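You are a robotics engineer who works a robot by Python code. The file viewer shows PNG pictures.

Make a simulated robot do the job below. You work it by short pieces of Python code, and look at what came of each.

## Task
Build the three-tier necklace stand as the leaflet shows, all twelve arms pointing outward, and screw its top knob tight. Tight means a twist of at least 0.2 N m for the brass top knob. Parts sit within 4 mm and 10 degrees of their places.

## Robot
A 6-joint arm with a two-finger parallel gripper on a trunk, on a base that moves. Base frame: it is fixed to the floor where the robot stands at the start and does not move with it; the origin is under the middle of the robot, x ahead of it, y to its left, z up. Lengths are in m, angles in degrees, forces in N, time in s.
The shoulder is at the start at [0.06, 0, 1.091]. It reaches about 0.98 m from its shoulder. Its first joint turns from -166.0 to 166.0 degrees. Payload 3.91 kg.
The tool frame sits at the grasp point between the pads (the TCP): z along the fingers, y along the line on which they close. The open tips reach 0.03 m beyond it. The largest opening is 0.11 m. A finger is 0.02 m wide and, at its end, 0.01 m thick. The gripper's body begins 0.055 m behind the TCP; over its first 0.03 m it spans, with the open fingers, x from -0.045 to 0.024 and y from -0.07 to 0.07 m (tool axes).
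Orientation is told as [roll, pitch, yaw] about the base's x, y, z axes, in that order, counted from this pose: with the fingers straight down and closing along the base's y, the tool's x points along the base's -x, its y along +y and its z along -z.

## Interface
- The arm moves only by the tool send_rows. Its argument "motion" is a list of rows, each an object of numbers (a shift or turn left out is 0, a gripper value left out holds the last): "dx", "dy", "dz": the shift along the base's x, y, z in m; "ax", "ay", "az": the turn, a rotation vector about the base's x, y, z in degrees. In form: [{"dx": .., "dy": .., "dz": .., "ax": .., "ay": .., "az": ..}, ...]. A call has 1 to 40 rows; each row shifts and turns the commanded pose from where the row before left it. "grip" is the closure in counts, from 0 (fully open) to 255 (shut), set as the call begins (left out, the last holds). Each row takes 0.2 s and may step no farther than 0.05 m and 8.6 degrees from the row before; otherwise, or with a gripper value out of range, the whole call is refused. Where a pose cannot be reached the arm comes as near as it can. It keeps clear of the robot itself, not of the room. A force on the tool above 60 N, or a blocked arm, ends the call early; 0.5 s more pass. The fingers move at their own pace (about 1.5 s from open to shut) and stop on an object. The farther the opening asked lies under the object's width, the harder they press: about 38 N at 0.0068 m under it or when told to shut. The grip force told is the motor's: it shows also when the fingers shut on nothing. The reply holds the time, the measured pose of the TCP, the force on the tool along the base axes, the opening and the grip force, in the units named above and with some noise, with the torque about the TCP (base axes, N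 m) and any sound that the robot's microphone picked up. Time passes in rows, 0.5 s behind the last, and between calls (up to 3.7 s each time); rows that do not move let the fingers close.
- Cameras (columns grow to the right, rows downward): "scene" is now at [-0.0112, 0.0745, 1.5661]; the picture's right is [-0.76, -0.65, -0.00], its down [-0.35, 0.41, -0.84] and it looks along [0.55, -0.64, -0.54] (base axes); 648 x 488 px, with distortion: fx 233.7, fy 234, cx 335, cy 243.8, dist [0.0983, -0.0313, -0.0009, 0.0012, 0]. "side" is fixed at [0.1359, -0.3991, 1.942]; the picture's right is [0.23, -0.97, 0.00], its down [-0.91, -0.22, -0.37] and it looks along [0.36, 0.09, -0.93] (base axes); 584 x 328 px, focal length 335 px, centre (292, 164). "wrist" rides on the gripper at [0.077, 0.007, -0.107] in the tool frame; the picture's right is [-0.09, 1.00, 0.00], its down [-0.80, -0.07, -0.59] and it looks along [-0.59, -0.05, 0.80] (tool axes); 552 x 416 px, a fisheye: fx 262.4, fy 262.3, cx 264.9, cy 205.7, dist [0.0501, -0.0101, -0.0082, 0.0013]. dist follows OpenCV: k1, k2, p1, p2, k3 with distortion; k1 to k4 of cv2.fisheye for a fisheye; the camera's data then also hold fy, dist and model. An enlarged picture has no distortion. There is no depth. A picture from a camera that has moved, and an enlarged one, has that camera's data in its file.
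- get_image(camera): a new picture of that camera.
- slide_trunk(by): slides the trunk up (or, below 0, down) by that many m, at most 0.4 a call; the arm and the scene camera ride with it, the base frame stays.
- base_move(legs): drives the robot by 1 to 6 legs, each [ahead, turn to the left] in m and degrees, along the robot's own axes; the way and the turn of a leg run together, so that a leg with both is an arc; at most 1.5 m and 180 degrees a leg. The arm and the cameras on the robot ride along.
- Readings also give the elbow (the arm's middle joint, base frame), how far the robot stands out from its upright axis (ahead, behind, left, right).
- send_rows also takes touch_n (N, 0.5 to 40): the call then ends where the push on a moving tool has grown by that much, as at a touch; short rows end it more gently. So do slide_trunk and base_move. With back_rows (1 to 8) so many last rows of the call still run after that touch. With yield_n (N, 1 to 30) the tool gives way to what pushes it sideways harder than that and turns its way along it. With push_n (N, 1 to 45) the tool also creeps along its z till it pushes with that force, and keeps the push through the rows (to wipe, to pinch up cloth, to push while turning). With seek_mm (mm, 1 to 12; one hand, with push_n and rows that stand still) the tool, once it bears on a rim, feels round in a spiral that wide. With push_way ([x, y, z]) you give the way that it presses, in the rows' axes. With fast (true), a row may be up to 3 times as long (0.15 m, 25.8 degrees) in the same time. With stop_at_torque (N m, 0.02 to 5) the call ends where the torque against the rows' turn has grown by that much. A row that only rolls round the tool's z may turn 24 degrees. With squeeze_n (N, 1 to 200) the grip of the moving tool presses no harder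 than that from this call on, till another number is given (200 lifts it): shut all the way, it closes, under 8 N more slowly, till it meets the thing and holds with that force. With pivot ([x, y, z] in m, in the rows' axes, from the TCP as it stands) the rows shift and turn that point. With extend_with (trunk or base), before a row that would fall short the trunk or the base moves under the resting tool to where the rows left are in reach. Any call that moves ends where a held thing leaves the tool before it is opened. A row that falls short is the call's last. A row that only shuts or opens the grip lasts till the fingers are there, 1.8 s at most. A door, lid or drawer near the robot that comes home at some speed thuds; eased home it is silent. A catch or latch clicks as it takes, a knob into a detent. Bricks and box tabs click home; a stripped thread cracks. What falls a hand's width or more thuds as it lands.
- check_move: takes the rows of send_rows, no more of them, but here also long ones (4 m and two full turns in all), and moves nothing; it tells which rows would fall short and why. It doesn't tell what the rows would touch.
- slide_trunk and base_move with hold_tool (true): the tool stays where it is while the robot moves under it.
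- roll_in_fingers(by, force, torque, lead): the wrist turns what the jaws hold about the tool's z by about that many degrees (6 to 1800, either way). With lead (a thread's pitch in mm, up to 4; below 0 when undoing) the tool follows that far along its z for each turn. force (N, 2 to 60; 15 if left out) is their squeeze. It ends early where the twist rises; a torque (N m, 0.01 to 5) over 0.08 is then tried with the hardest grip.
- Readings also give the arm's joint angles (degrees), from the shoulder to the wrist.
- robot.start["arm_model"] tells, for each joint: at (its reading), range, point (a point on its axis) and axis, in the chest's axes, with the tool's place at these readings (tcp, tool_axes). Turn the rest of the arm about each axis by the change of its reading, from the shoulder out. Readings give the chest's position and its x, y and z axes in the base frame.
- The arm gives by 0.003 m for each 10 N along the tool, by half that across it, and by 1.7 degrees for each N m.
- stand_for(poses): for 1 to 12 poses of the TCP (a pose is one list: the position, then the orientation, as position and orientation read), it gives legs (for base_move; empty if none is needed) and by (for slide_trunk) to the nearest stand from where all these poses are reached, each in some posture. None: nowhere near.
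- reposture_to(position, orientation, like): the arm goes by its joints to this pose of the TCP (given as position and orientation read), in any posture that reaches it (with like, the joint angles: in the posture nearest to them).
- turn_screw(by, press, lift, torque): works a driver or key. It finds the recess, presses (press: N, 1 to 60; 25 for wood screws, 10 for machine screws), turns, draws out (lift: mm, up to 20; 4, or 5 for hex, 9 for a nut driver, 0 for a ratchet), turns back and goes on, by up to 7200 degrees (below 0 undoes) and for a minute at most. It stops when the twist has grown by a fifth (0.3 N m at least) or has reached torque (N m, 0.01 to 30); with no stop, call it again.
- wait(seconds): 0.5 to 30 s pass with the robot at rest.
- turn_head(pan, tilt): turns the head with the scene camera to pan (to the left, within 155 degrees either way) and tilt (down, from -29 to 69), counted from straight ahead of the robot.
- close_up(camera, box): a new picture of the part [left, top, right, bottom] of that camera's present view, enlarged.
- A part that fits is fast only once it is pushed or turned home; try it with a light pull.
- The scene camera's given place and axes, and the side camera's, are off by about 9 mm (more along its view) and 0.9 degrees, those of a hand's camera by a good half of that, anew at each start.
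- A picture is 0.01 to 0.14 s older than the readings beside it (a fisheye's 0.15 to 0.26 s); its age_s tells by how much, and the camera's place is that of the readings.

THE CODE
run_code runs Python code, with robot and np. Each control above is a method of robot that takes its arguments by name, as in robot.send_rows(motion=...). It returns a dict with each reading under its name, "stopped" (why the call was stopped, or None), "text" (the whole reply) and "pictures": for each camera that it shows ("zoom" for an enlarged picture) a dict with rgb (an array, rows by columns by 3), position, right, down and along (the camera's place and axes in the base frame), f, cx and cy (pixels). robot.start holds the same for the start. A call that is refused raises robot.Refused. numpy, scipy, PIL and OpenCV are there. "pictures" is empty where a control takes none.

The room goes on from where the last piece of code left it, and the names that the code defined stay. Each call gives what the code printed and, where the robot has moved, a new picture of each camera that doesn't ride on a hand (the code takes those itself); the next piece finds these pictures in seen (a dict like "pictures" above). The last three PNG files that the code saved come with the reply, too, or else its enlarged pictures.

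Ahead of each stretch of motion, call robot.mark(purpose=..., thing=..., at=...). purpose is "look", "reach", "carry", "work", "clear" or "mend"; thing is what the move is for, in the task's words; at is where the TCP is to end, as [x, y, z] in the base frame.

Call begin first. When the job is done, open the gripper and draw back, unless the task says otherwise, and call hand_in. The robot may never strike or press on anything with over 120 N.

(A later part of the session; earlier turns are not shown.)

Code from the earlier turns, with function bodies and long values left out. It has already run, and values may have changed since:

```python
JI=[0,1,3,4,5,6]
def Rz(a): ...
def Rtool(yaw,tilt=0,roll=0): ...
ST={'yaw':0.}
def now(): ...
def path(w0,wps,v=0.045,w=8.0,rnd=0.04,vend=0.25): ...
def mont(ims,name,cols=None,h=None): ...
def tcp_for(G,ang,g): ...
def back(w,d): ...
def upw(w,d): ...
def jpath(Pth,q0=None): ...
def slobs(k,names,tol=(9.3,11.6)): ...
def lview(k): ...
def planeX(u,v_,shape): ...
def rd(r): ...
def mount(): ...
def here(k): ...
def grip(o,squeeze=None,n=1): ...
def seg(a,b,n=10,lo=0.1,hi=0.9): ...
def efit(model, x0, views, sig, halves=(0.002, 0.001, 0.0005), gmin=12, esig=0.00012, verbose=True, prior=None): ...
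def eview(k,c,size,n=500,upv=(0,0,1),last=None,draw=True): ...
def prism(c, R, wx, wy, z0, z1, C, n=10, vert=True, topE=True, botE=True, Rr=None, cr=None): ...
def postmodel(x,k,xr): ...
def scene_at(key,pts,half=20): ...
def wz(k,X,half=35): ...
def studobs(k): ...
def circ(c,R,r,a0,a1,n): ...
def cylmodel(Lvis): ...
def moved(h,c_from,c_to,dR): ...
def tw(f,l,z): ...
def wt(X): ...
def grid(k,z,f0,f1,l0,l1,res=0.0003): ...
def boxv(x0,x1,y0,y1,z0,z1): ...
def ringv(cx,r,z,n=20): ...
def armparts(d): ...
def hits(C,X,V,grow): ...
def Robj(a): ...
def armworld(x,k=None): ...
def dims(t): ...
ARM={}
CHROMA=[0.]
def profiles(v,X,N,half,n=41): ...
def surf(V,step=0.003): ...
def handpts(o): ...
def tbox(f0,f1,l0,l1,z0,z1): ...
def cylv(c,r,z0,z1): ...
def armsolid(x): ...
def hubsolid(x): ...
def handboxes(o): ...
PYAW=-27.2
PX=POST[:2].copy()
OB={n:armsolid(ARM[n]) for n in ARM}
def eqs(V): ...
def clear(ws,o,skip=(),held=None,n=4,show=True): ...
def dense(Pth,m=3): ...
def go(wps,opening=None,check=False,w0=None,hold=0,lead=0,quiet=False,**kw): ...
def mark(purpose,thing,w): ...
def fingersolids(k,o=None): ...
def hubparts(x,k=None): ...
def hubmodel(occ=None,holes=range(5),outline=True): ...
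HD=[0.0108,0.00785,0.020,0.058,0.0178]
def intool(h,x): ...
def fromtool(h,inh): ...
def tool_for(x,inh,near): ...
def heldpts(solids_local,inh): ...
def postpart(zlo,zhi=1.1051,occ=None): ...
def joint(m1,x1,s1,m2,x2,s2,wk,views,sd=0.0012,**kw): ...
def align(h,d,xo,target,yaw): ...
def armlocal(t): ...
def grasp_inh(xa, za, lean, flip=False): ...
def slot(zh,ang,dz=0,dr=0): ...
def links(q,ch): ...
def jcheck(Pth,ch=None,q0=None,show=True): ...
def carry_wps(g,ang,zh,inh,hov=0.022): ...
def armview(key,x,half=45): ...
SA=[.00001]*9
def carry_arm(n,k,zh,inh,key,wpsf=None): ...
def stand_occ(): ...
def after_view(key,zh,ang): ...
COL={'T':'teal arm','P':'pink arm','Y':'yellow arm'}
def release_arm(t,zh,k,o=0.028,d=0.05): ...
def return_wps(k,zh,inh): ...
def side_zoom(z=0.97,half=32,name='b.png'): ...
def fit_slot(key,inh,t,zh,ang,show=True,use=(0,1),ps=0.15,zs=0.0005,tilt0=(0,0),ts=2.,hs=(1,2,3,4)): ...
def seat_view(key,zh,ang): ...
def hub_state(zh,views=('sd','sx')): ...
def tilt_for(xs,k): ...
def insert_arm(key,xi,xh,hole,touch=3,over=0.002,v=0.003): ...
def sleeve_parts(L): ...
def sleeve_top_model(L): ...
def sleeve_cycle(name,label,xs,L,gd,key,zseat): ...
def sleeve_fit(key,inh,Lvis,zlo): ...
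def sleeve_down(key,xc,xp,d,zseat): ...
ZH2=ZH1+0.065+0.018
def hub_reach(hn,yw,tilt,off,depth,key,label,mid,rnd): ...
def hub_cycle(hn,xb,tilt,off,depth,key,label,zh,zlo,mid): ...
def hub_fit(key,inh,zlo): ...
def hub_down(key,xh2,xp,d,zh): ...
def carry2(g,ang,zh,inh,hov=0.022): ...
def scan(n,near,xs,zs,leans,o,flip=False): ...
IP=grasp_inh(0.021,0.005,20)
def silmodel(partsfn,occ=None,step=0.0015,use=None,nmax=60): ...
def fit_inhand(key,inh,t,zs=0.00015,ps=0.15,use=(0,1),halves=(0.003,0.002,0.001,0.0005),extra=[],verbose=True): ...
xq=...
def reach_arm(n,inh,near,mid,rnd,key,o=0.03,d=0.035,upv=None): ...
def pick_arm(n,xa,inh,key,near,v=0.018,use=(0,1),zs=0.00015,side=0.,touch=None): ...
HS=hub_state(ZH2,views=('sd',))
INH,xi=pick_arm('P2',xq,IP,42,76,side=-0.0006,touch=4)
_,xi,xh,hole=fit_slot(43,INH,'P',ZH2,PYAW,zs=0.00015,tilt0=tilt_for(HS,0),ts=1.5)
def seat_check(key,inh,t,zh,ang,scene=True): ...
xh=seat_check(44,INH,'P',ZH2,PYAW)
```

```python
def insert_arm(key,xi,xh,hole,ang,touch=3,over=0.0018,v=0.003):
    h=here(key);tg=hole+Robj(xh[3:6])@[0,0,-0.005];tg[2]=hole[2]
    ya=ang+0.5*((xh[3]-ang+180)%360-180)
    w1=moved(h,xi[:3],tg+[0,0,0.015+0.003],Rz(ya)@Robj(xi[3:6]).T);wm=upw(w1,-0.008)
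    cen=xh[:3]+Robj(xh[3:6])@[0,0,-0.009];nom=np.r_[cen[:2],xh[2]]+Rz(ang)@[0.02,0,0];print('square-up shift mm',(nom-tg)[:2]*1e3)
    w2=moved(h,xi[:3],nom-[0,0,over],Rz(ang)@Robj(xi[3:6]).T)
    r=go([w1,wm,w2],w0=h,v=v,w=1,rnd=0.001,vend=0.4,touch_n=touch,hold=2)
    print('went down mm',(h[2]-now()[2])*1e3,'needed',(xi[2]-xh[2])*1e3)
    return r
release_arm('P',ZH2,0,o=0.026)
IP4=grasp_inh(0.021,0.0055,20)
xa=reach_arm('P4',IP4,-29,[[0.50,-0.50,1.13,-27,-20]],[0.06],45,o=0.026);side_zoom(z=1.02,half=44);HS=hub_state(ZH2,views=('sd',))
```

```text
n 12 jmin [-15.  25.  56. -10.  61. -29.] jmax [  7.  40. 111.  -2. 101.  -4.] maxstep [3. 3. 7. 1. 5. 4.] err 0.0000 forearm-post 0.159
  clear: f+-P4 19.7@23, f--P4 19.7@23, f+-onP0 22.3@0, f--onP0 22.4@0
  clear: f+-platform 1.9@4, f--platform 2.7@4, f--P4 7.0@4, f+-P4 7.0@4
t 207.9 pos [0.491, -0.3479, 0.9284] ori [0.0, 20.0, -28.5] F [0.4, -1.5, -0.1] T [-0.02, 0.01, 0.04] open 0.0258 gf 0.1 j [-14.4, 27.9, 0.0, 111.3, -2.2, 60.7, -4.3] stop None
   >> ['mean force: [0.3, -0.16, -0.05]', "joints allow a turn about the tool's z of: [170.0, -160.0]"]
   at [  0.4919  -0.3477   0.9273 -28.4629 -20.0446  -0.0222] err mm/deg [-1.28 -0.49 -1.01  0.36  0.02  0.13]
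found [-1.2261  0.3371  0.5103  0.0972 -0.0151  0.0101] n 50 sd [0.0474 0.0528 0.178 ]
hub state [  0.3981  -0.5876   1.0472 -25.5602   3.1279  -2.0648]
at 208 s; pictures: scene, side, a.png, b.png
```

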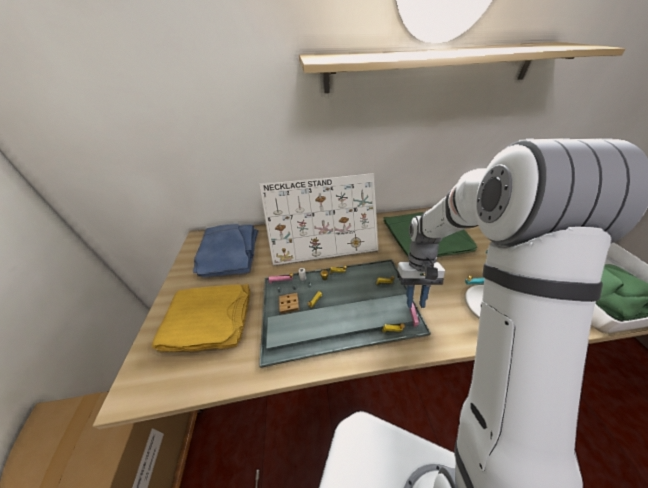

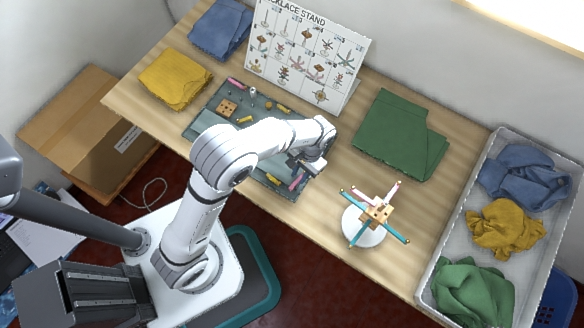

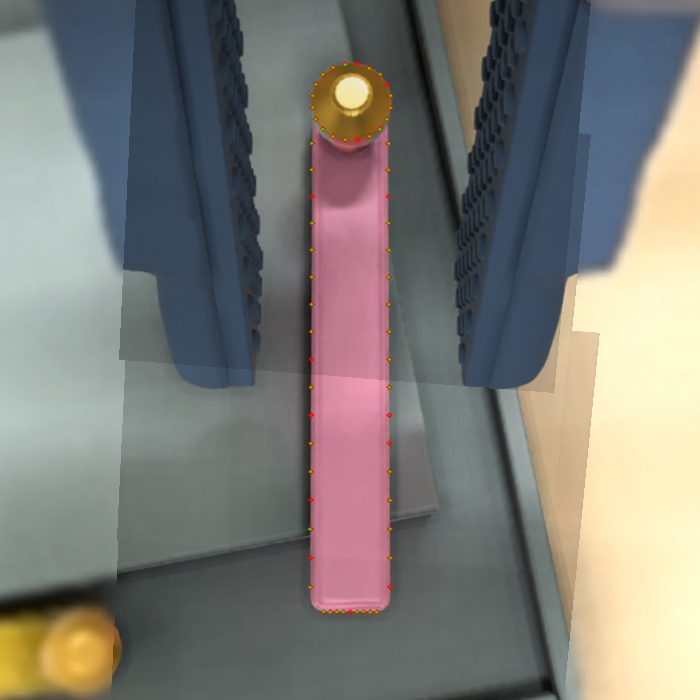

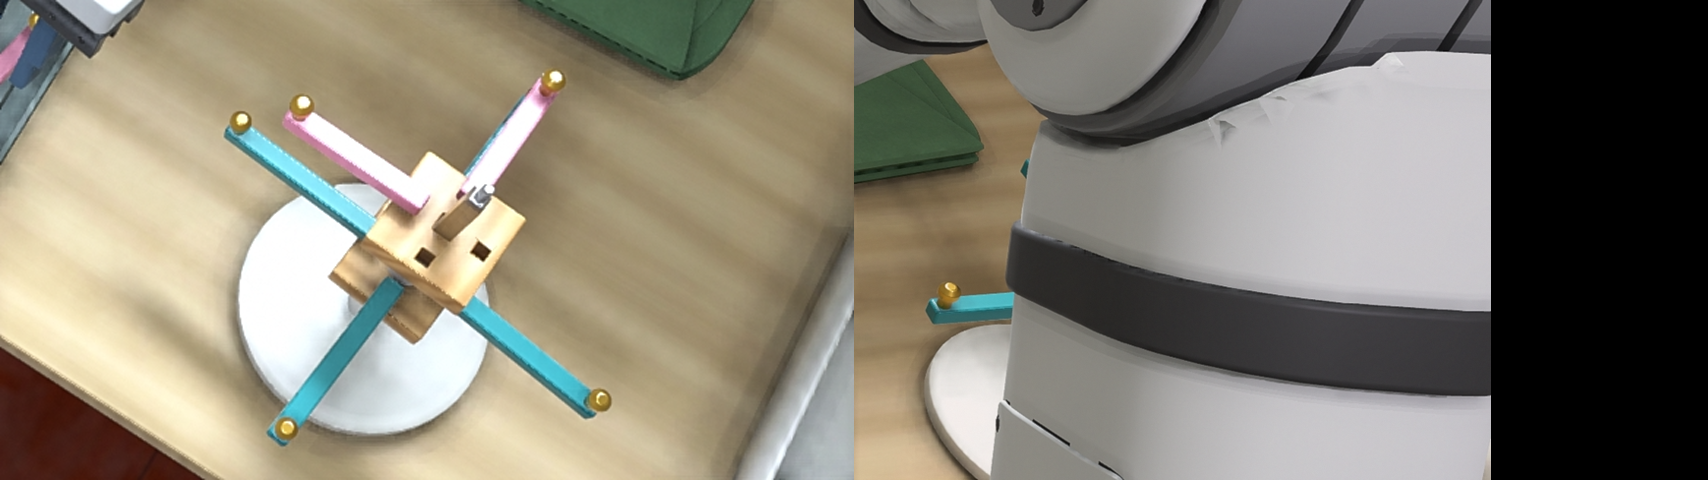

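```python
def fit_slot(key,inh,t,zh,ang,show=True,use=(0,1),ps=0.15,zs=0.00015,tilt0=(0,0),ts=1.5,hs=(1,2,3,4),dy0=0):
    CHROMA[0]=1
    ih,xi=fit_inhand(key,inh,t,extra=OB['post'],use=use,ps=ps,zs=zs);L1=efit.last
    CHROMA[0]=0.6
    occ=armsolid(xi)+fingersolids(key)+[V.mean(0)+(V-V.mean(0))*1.15 for V in stand_occ()]
    xh=efit(hubmodel(lambda k:occ,holes=hs),np.r_[PX,zh,ang+dy0,*tilt0,HD],[key],[.002,.002,.0012,2.,ts,ts]+[.00005,.00005,.00001,.00005,.0001],halves=(0.004,0.003,0.002,0.0015,0.0008,0.0005),verbose=False);L2=efit.last
    hole=xh[:3]+Robj(xh[3:6])@[0.02,0,0];tip=xi[:3]+Robj(xi[3:6])@[0,0,-0.015]
    print('hub',xh[:6],'n',L2['M'][0][1].sum(),'sd',L2['sd'][:6]*[1e3,1e3,1e3,1,1,1],'\narm',xi[:6],'\ntip-hole (radial,lateral,z) mm',Rz(ang).T@(tip-hole)*1e3,'dyaw',(xi[3]-xh[3]+180)%360-180)
    im=[eview(key,hole+[0,0,.01],0.11,700,upv=Rz(ang)[:,0],last=L) for L in (L1,L2)]
    if show: mont(im,'a.png')
    return ih,xi,xh,hole
INH,xi=pick_arm('P4',xa,IP4,46,-29)
v=carry_arm('P4',-1,ZH2,INH,47,carry2)
_,xi,xh,hole=fit_slot(47,INH,'P',ZH2,PYAW-90,tilt0=tilt_for(HS,-1),dy0=HS[3]-PYAW)
```

```text
t 210.1 pos [0.4815, -0.3406, 0.8963] ori [-0.4, 20.0, -29.4] F [0.2, 1.6, 0.0] T [-0.01, 0.0, 0.02] open 0.0108 gf 37.5 j [-14.6, 30.0, 0.0, 114.4, -2.6, 55.5, -3.2] stop None
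   >> ['mean force: [0.21, -0.25, -0.09]', "joints allow a turn about the tool's z of: [170.0, -170.0]"]
in hand vs prior mm [ 0.2072 -0.0732  0.034 ] deg [-0.0222  0.0462 -0.0592] n 35
  n 17 jmin [-15.  21.  57.  -3.  56.  -3.] jmax [ 23.  34. 115.  14. 104.  46.] maxstep [4. 3. 8. 2. 6. 6.] err 0.0000 forearm-post 0.145
  clear: held-hub2 7.0@30, held-post 9.0@30, held-onP0 10.0@30, body-onP1 19.2@6
t 214.0 pos [0.3746, -0.6349, 1.1032] ori [0.3, 19.8, -117.3] F [-0.8, -0.4, -0.1] T [0.01, -0.01, 0.01] open 0.0108 gf 37.8 j [23.0, 34.1, 0.0, 70.3, 14.1, 89.6, 43.8] stop None
   >> ['mean force: [0.15, -0.35, -0.67]', "joints allow a turn about the tool's z of: [120.0, -210.0]"]
   at [   0.3749   -0.6351    1.1016 -117.1511  -19.8612    0.1912] err mm/deg [ 1.31 -1.67 -1.09  0.11  0.13  0.23]
in hand vs prior mm [-0.1021  0.1605 -0.0268] deg [-0.0576  0.0381 -0.0246] n 31
hub [   0.3963   -0.5858    1.0469 -115.3652   -2.7106   -2.5615] n 48 sd [0.0515 0.0455 0.2191 0.0733 0.414  0.588 ] 
arm [   0.3894   -0.6074    1.0678 -117.1652   -0.0967    0.2834] 
tip-hole (radial,lateral,z) mm [2.4573 3.1283 4.9643] dyaw -1.7999584940050113
at 214 s; pictures: scene, side, a.png
```

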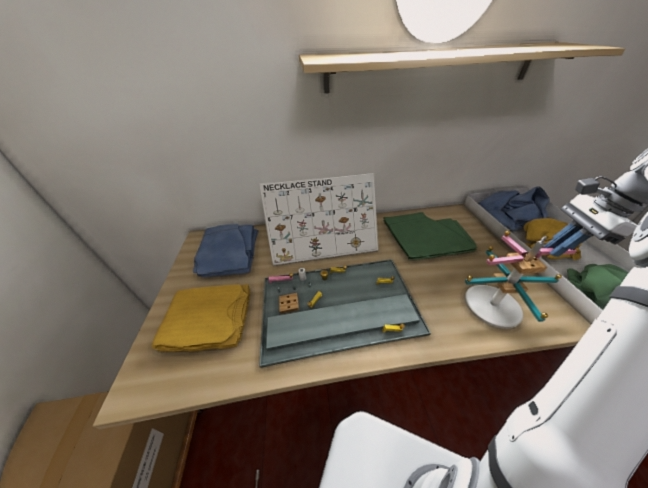

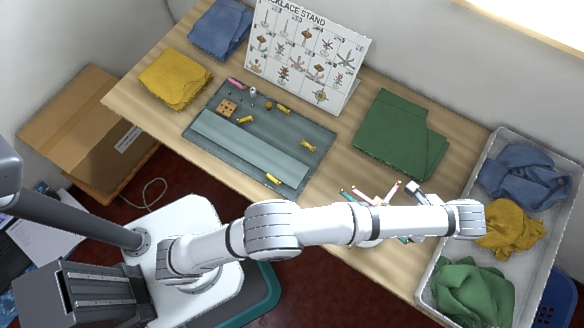

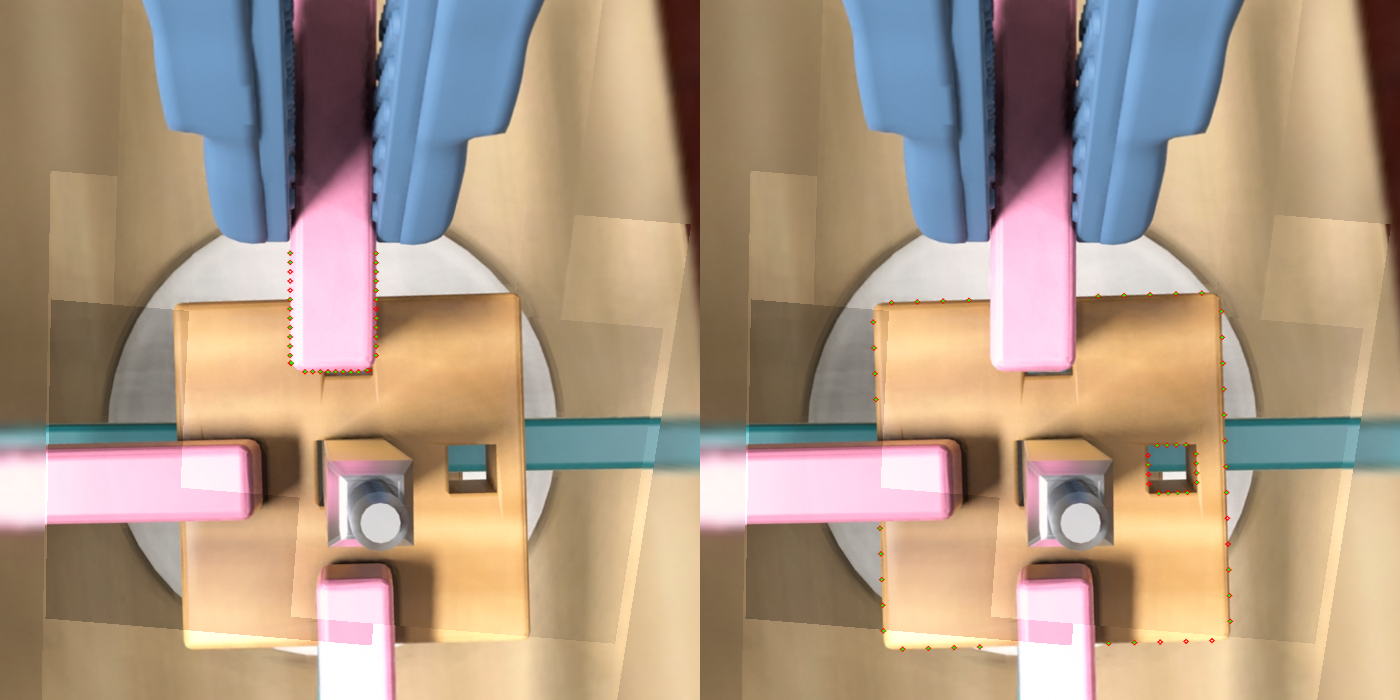

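```python
def bias(xi,b=0.0003): x=xi.copy();x[:3]+=Robj(xi[3:6])[:,1]*b;return x
r=insert_arm(47,bias(xi),xh,hole,PYAW-90);seat_view(48,ZH2,PYAW-90);xh=seat_check(48,INH,'P',ZH2,PYAW-90)
```

```text
square-up shift mm [-0.8263  0.1692]
t 216.8 pos [0.3716, -0.631, 1.0819] ori [-0.1, 19.8, -117.3] F [-0.7, -0.2, -1.1] T [0.0, 0.0, 0.03] open 0.0108 gf 37.8 j [23.1, 34.0, 0.0, 73.6, 13.9, 86.7, 42.8] stop stopped in row 12: the force on the tool changed by as much as was asked; the commanded pose now lies on the row's line, as far along as the tool got
   >> ["joints allow a turn about the tool's z of: [130.0, -210.0]", "stopped in row 12: the force on the tool changed by as much as was asked; the commanded pose now lies on the row's line, as far along as the tool got"]
   at [   0.372    -0.6299    1.0827 -117.0104  -19.871    -0.02  ] err mm/deg [0.02 1.61 3.88 0.28 0.09 0.09]
went down mm 18.88170988414606 needed 20.911423875589197
hub [   0.3966   -0.5849    1.0483 -120.1665   -0.8424   -0.7055] arm in hub mm [20.118  -0.3521  0.3972]
at 217 s; pictures: scene, side, a.png
```

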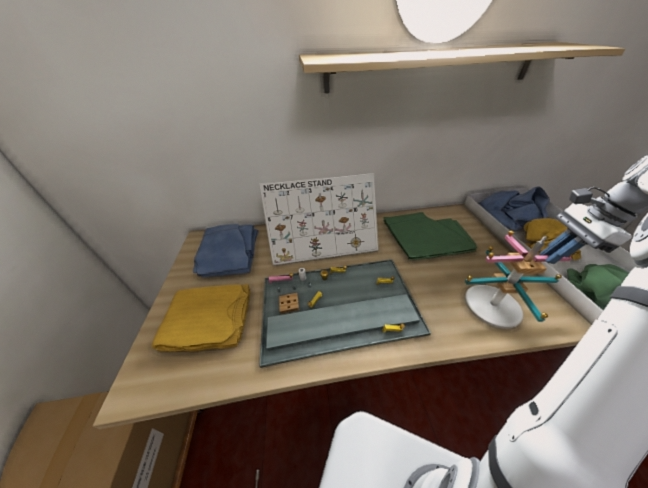

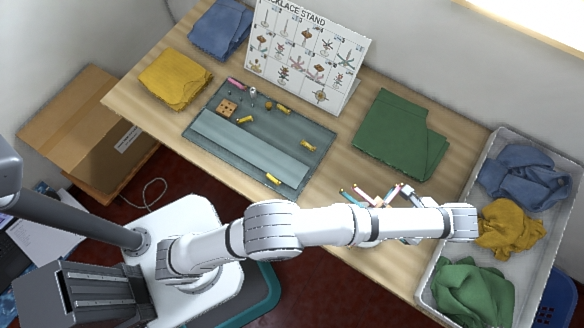

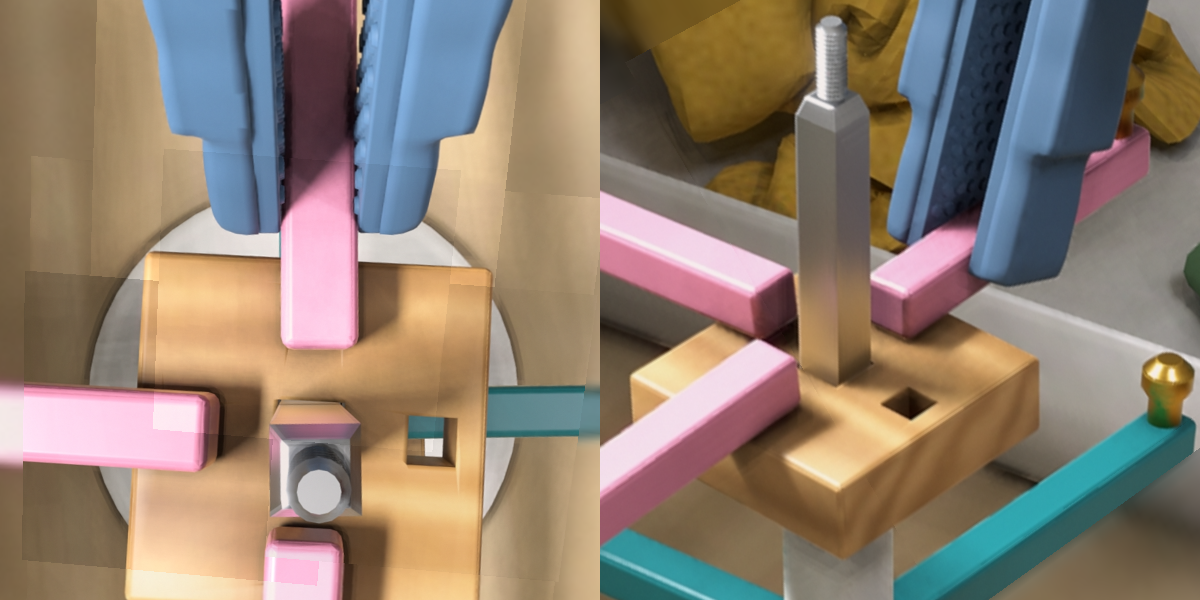

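```python
release_arm('P',ZH2,-1,o=0.026,d=0.06)
IP1=grasp_inh(0.019,0.0055,20)
xa=reach_arm('P1',IP1,-105,[[0.43,-0.60,1.20,-114,-20],[0.60,-0.36,1.15,-110,-26]],[0.04,0.1],49,o=0.021);side_zoom(z=1.02,half=44);HS=hub_state(ZH2)
```

```text
n 22 jmin [-44.  21.  61.  14.  53.  44.] jmax [ 25.  47.  91.  41. 101.  76.] maxstep [4. 4. 6. 2. 4. 3.] err 0.0000 forearm-post 0.180
  clear: f--post 18.2@5, f+-P1 21.1@42, f--P1 21.1@42, f--pins 21.4@44
  clear: f+-rimB 4.1@4, f+-P1 4.5@4, f--P1 4.5@4, f+-floor 10.8@4
t 223.6 pos [0.8073, -0.0505, 0.9167] ori [-0.2, 32.3, -105.9] F [-0.6, -0.1, -0.1] T [0.02, 0.02, -0.02] open 0.0207 gf 0.1 j [-44.2, 47.0, 0.0, 80.8, 40.8, 53.2, 75.9] stop None
   >> ['mean force: [-0.28, -0.19, -0.11]', "joints allow a turn about the tool's z of: [90.0, -240.0]"]
   at [   0.8094   -0.049     0.9158 -105.7178  -32.2799   -0.0998] err mm/deg [ 2.6   2.68 -0.03 -0.2   0.27 -0.02]
found [-1.9991  1.1714  1.8503 -0.0125 -0.0127  0.1113] n 52 sd [0.0475 0.0428 0.1961]
hub state [  0.3976  -0.5875   1.0476 -28.6445   1.0775   0.4342]
at 224 s; pictures: scene, side, a.png, b.png
```

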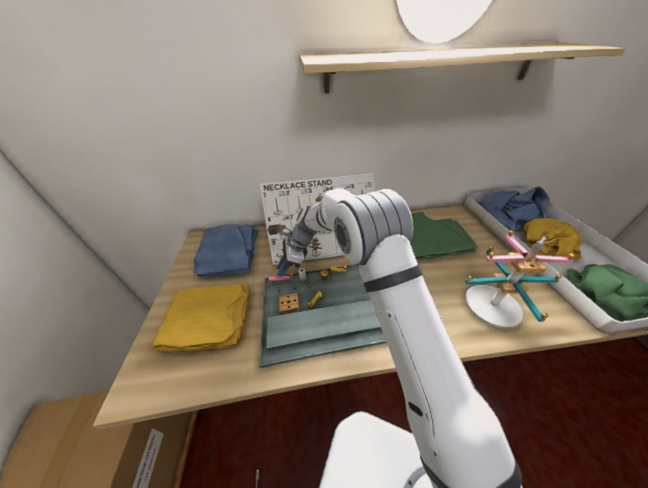

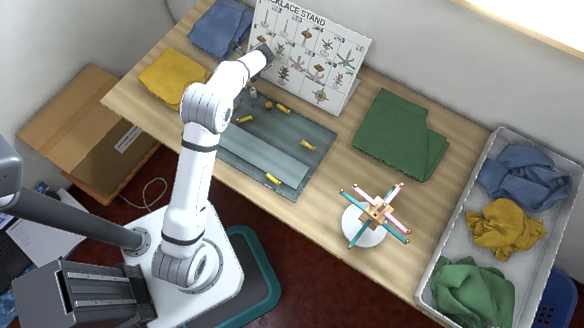

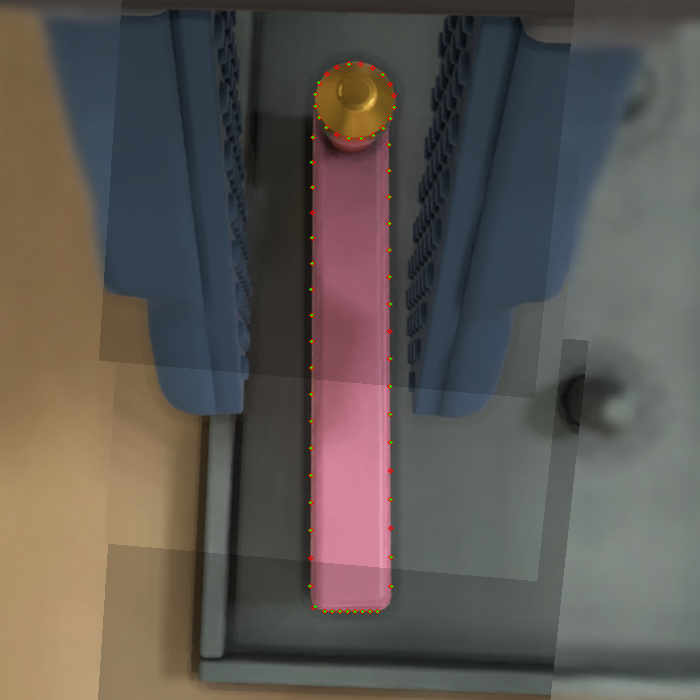

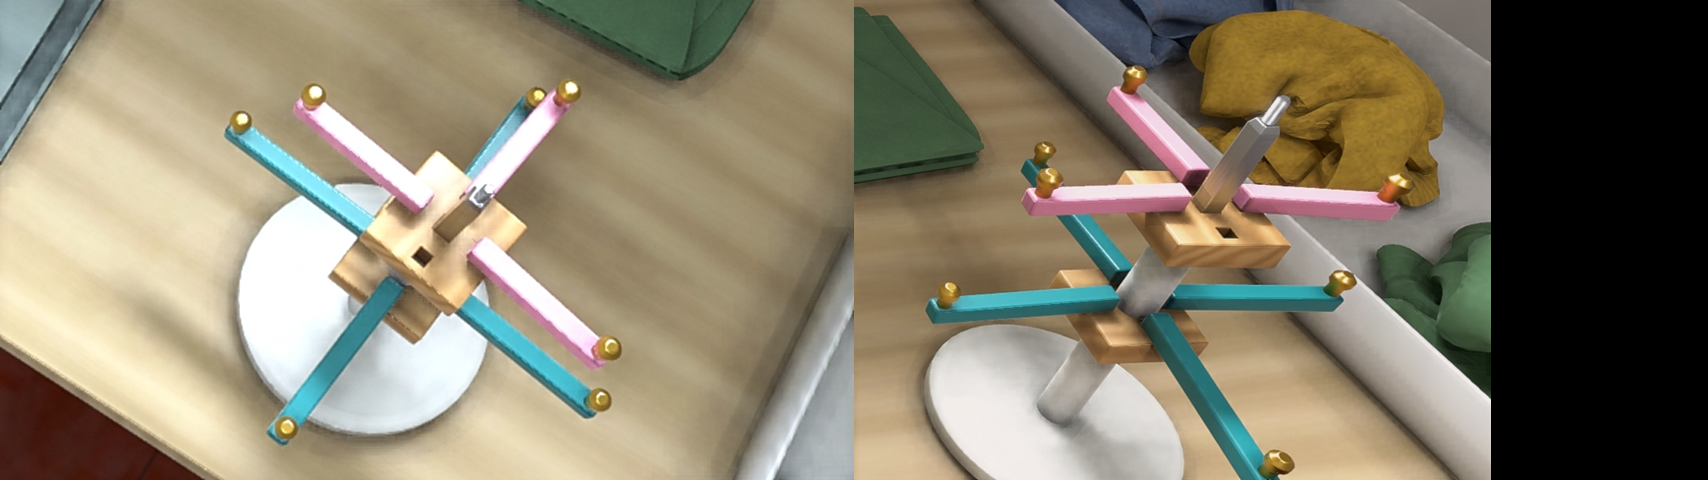

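```python
clear([tool_for(xa,IP1,-105)],0.021,skip=('P1','floor'),n=6)
INH,xi=pick_arm('P1',xa,IP1,50,-105)
v=carry_arm('P1',-2,ZH2,INH,51,carry2)
_,xi,xh,hole=fit_slot(51,INH,'P',ZH2,PYAW-180,tilt0=tilt_for(HS,-2),dy0=HS[3]-PYAW)
```

```text
clear: f+-rimB 6.0@0, f--pins 15.9@0, body-short 21.7@0, f+-rimL 25.2@0, f--rimL 26.3@0, f--rimB 27.0@0
t 225.7 pos [0.8096, -0.035, 0.8872] ori [0.1, 32.8, -105.3] F [-0.9, -1.1, -0.1] T [0.0, -0.01, -0.02] open 0.0109 gf 38.0 j [-45.4, 49.4, 0.0, 81.2, 43.0, 50.8, 73.6] stop None
   >> ['mean force: [0.22, -0.12, 0.05]', "joints allow a turn about the tool's z of: [100.0, -240.0]"]
in hand vs prior mm [ 0.6133 -0.0738  0.3399] deg [ 0.0279  0.047  -0.1042] n 36
  n 21 jmin [-45.  -0.  81.  18.  42.  74.] jmax [ 23.  50. 122.  43.  54. 125.] maxstep [5. 6. 8. 2. 4. 4.] err 0.0000 forearm-post 0.149
  clear: held-hub2 7.0@38, held-post 9.0@38, held-onP1 10.0@38, held-onP-1 10.0@38
t 230.4 pos [0.3519, -0.5648, 1.1019] ori [0.2, 20.1, 152.4] F [0.1, 0.3, 0.6] T [-0.01, 0.02, 0.03] open 0.0109 gf 37.9 j [22.8, 9.4, 0.0, 107.6, 18.0, 49.6, 125.9] stop None
   >> ['mean force: [0.09, -0.45, -0.41]', "joints allow a turn about the tool's z of: [40.0, -290.0]"]
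   at [   0.3511   -0.5636    1.102  -207.4328  -20.1128    0.2804] err mm/deg [-1.41  1.16 -0.73 -0.12  0.04  0.29]
in hand vs prior mm [-0.0529  0.0807 -0.0226] deg [-0.0321  0.0424 -0.0061] n 33
hub [   0.3958   -0.5872    1.0467 -210.5495   -0.9437   -0.1708] n 30 sd [0.054  0.0593 0.2282 0.0755 0.5227 0.558 ] 
arm [  0.3776  -0.5776   1.0683 152.5731   0.0047   0.3052] 
tip-hole (radial,lateral,z) mm [0.5973 1.0008 6.2509] dyaw 3.1225666388668287
at 230 s; pictures: scene, side, a.png
```

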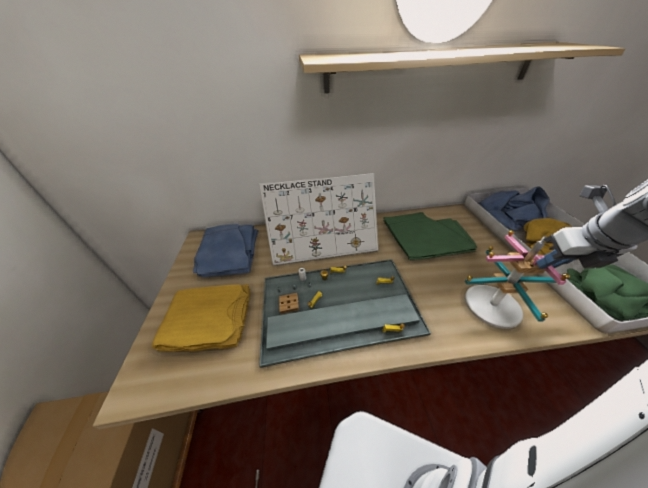

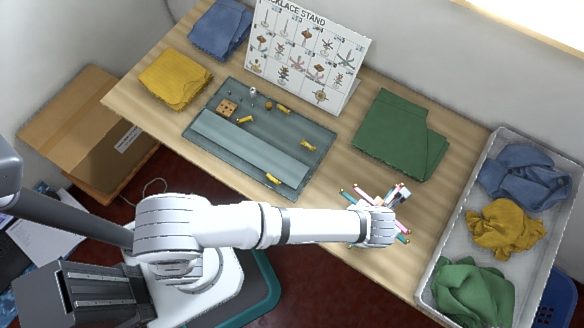

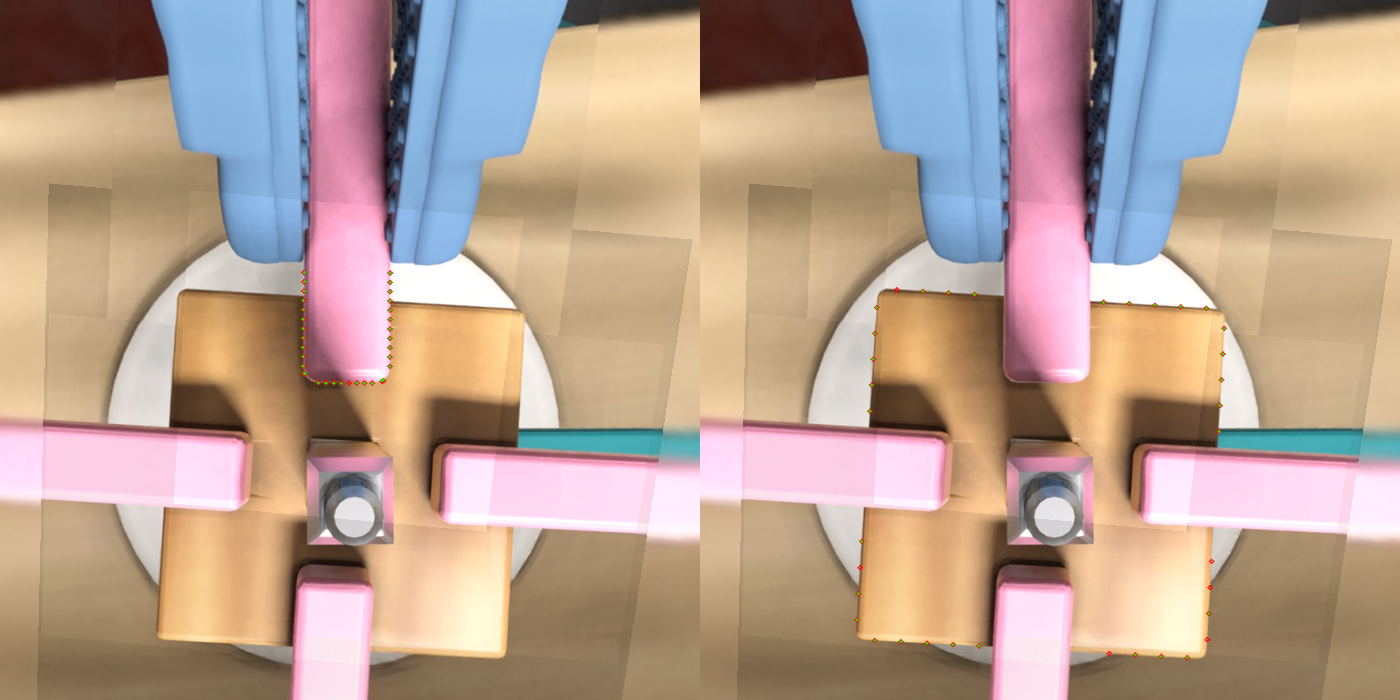

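```python
r=insert_arm(51,xi,xh,hole,PYAW-180);seat_view(52,ZH2,PYAW-180);xh=seat_check(52,INH,'P',ZH2,PYAW-180)
```

```text
square-up shift mm [-0.6175 -0.9786]
t 232.1 pos [0.3526, -0.565, 1.0983] ori [-0.2, 20.1, 150.9] F [0.0, -0.2, 1.4] T [-0.06, -0.08, -0.02] open 0.0109 gf 38.3 j [22.7, 9.6, 0.0, 108.1, 18.2, 48.7, 127.1] stop stopped in row 6: the force on the tool changed by as much as was asked; the commanded pose now lies on the row's line, as far along as the tool got
   >> ["joints allow a turn about the tool's z of: [40.0, -300.0]", "stopped in row 6: the force on the tool changed by as much as was asked; the commanded pose now lies on the row's line, as far along as the tool got"]
   at [   0.3533   -0.5635    1.0978 -208.877   -20.1995   -0.21  ] err mm/deg [ 2.02  0.77 19.18 -1.56 -0.09 -0.17]
went down mm 4.195921275759407 needed 21.580097511012973
hub [   0.3974   -0.5856    1.0476 -210.1526    0.14     -0.2685] arm in hub mm [19.1982  2.2469 16.5492]
at 232 s; pictures: scene, side, a.png
```

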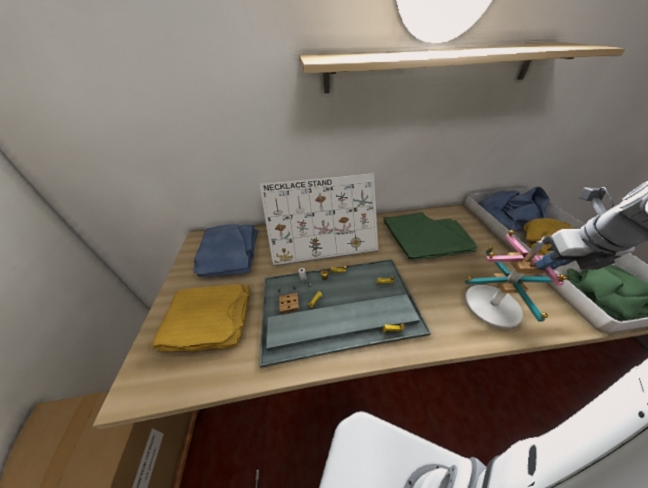

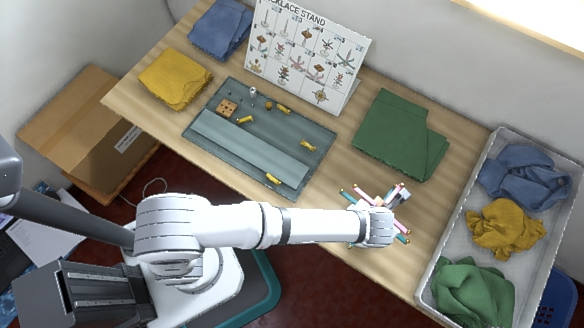

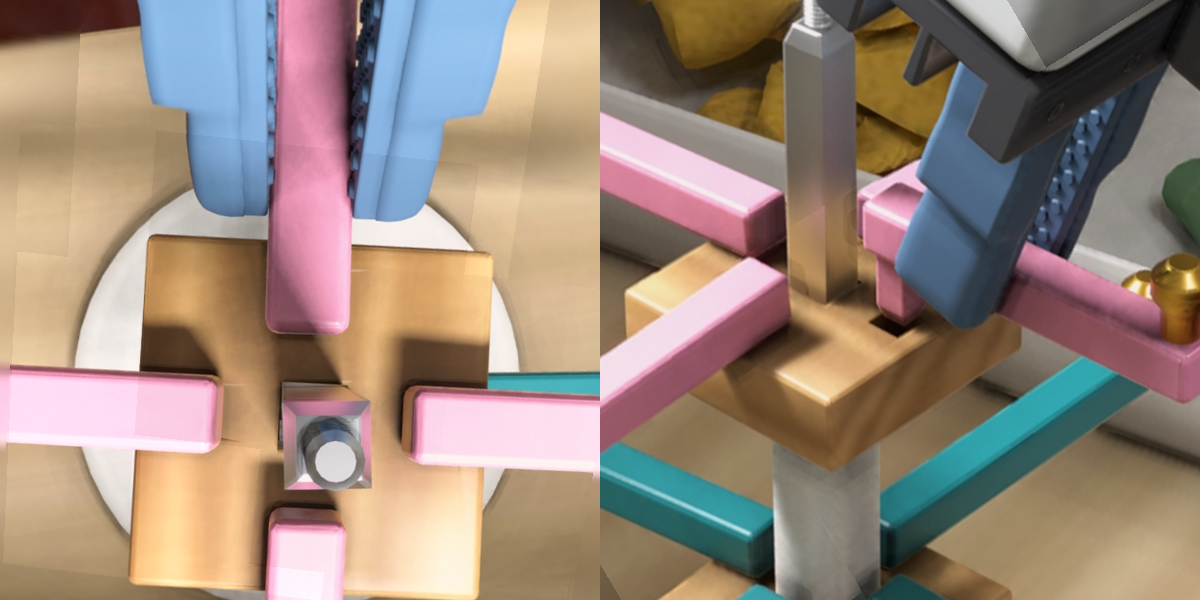

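```python
ang=PYAW-180
_,xi,xh,hole=fit_slot(52,INH,'P',ZH2,ang,dy0=-3,show=False)
h=here(52);tip=xi[:3]+Robj(xi[3:6])@[0,0,-0.015];w=h.copy();w[:2]+=(hole-tip)[:2]*0.9;w[2]+=0.002
mark('mend','pink arm',w);go([h+np.r_[0,0,0.0015,0,0,0],w],w0=h,v=0.0015,rnd=0.0005,vend=0.5,hold=2)
after_view(53,ZH2,ang);_,xi,xh,hole=fit_slot(53,INH,'P',ZH2,ang,dy0=-3)
mont([eview('s53',slot(ZH2,ang,.005,.0)[:3],0.06,600,draw=False)],'b.png')
```

```text
in hand vs prior mm [-0.049   0.1267 -0.0391] deg [-0.019   0.0415 -0.0365] n 27
hub [   0.3974   -0.5856    1.0476 -210.1455    0.1537   -0.164 ] n 34 sd [0.0581 0.0583 0.2207 0.0689 0.5096 0.571 ] 
arm [  0.3796  -0.5779   1.0641 151.3305   0.0914  -0.1568] 
tip-hole (radial,lateral,z) mm [-0.6581  2.3279  1.5479] dyaw 1.4760776378839182
t 233.5 pos [0.3512, -0.5616, 1.099] ori [-0.3, 20.0, 150.9] F [0.8, 0.6, -0.9] T [0.03, 0.01, 0.02] open 0.0109 gf 38.1 j [22.5, 9.1, 0.0, 108.5, 18.1, 48.8, 127.4] stop None
   >> ['mean force: [0.05, 0.62, -0.28]', "joints allow a turn about the tool's z of: [40.0, -300.0]"]
   at [   0.352    -0.5591    1.0989 -208.9589  -20.1655   -0.2268] err mm/deg [-1.65  2.27 -0.88 -0.08  0.03 -0.02]
in hand vs prior mm [-0.0343  0.1218 -0.0398] deg [-0.0265  0.0325 -0.0199] n 33
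hub [   0.3962   -0.5849    1.0475 -210.2439   -1.0179   -0.2155] n 34 sd [0.0539 0.0563 0.2241 0.0697 0.4938 0.5305] 
arm [  0.3783  -0.5735   1.0652 151.2362   0.0483  -0.1714] 
tip-hole (radial,lateral,z) mm [ 1.0991 -0.9034  2.3369] dyaw 1.4801364096200587
at 234 s; pictures: scene, side, a.png, b.png
```

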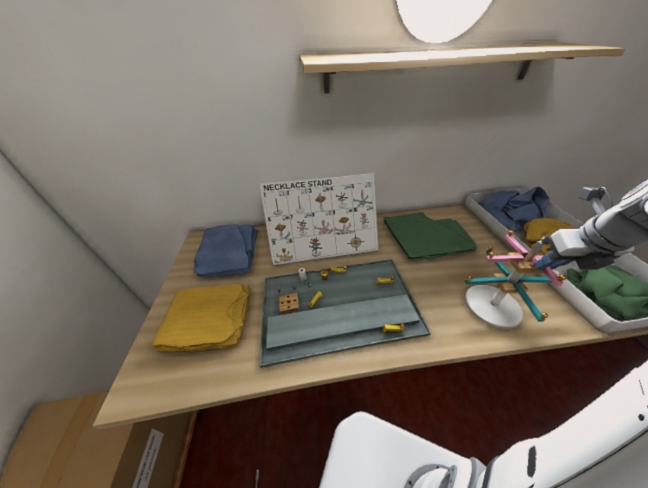

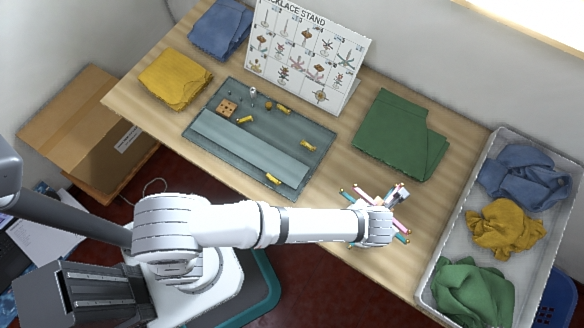

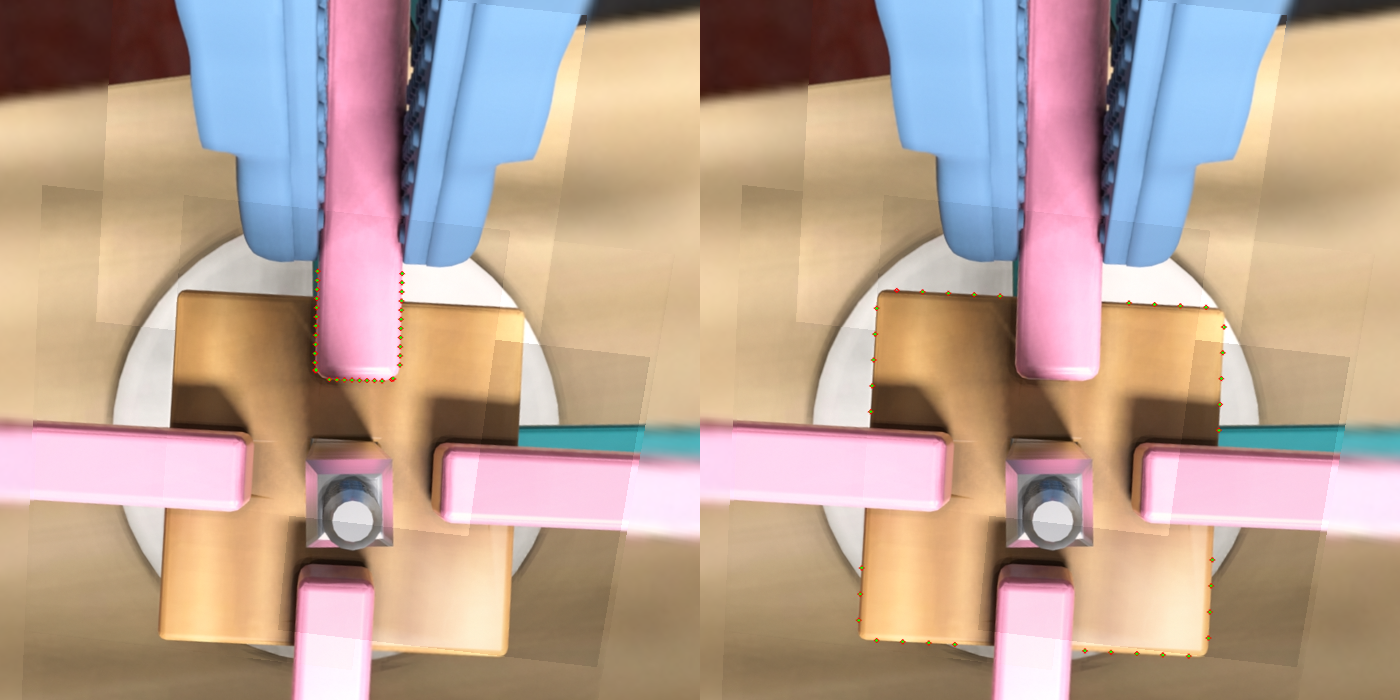

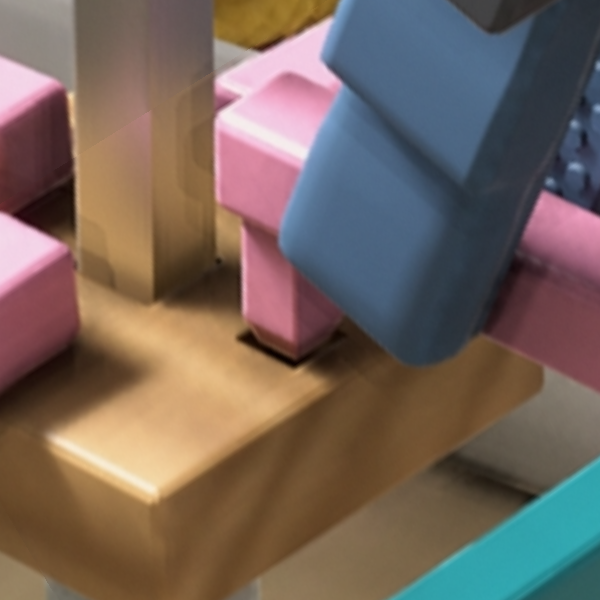

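```python
h=here(53);w1=h+np.r_[Rz(ang)@[-0.0004,0.0003,-0.0005],0,0,0];w2=upw(w1,-0.018)
mark('mend','pink arm',w2);r=go([w1,w2],w0=h,v=0.0025,rnd=0.0003,vend=0.4,touch_n=3.5,hold=2);print('down',(h[2]-now()[2])*1e3)
seat_view(54,ZH2,ang);xh=seat_check(54,INH,'P',ZH2,ang)
```

```text
t 236.1 pos [0.3536, -0.5614, 1.0817] ori [-0.3, 20.1, 150.9] F [-0.4, -0.1, 1.1] T [-0.01, -0.05, 0.06] open 0.0109 gf 38.1 j [22.6, 10.2, 0.0, 110.0, 18.9, 46.3, 126.2] stop None
   >> ['mean force: [0.28, -0.03, 0.34]', "joints allow a turn about the tool's z of: [40.0, -300.0]"]
   at [   0.3526   -0.5605    1.0811 -208.9339  -20.2648   -0.1898] err mm/deg [ 0.33 -0.93  0.63  0.03 -0.1   0.04]
down 17.86536126441107
hub [   0.3962   -0.5853    1.0469 -210.2247    0.0406   -0.2172] arm in hub mm [20.1068 -0.2808  0.5539]
at 236 s; pictures: scene, side, a.png
```

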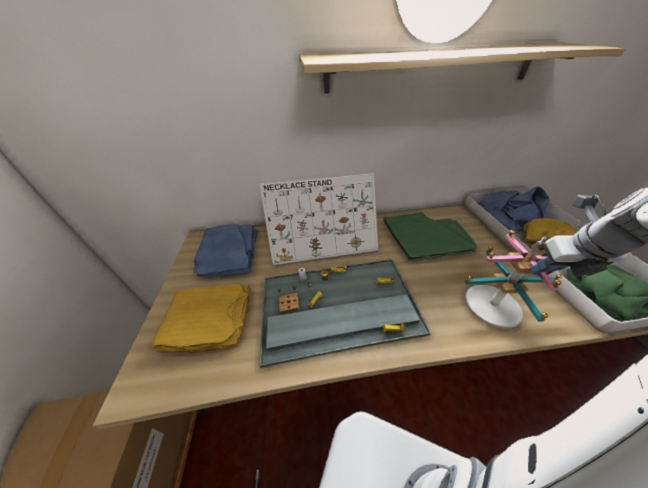

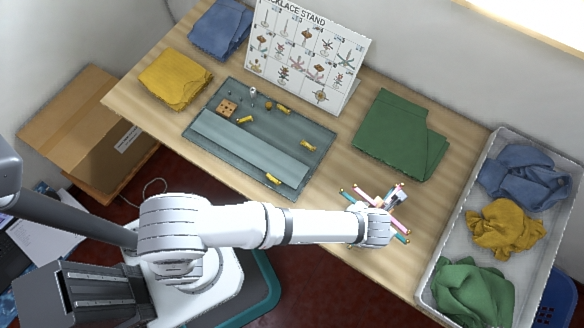

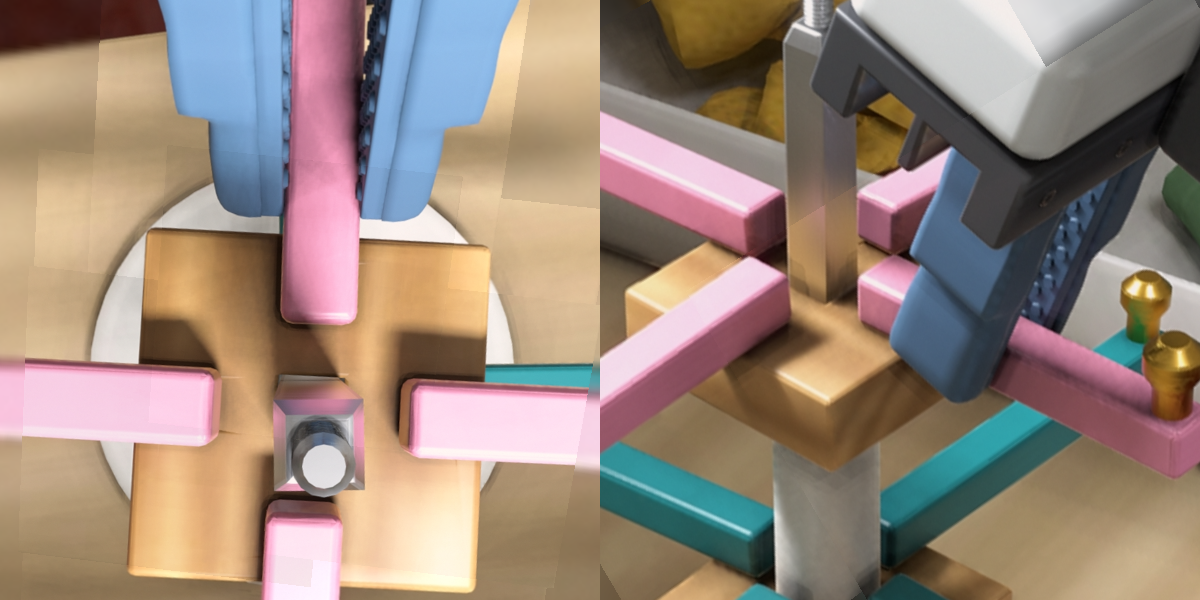

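```python
def square_up(key,inh,t,zh,ang,lat,dyaw):
    h=here(key);x=fromtool(h,inh);w=moved(h,x[:3],x[:3]+Rz(ang)@[0,lat,0],Rz(dyaw))
    mark('work',COL[t],w);go([w],w0=h,v=0.0008,w=0.7,vend=0.7,touch_n=4,hold=2)
    seat_view(key+1,zh,ang);return seat_check(key+1,inh,t,zh,ang)
xh=square_up(54,INH,'P',ZH2,ang,0.0011,1.7)
```

```text
t 237.5 pos [0.3514, -0.5626, 1.0817] ori [-0.2, 20.2, 152.6] F [-0.3, -0.5, 1.1] T [0.0, -0.04, 0.04] open 0.0109 gf 38.4 j [23.0, 10.5, 0.0, 109.6, 19.5, 46.9, 124.0] stop None
   >> ['mean force: [0.31, 0.49, 1.22]', "joints allow a turn about the tool's z of: [40.0, -290.0]"]
   at [   0.3518   -0.5636    1.0808 -207.3166  -20.3521   -0.1395] err mm/deg [ 0.1  -1.37 -0.26 -0.08 -0.09  0.05]
hub [   0.3961   -0.5872    1.0467 -209.7341    0.228     0.0196] arm in hub mm [20.0807  0.2346  0.6116]
at 238 s; pictures: scene, side, a.png
```

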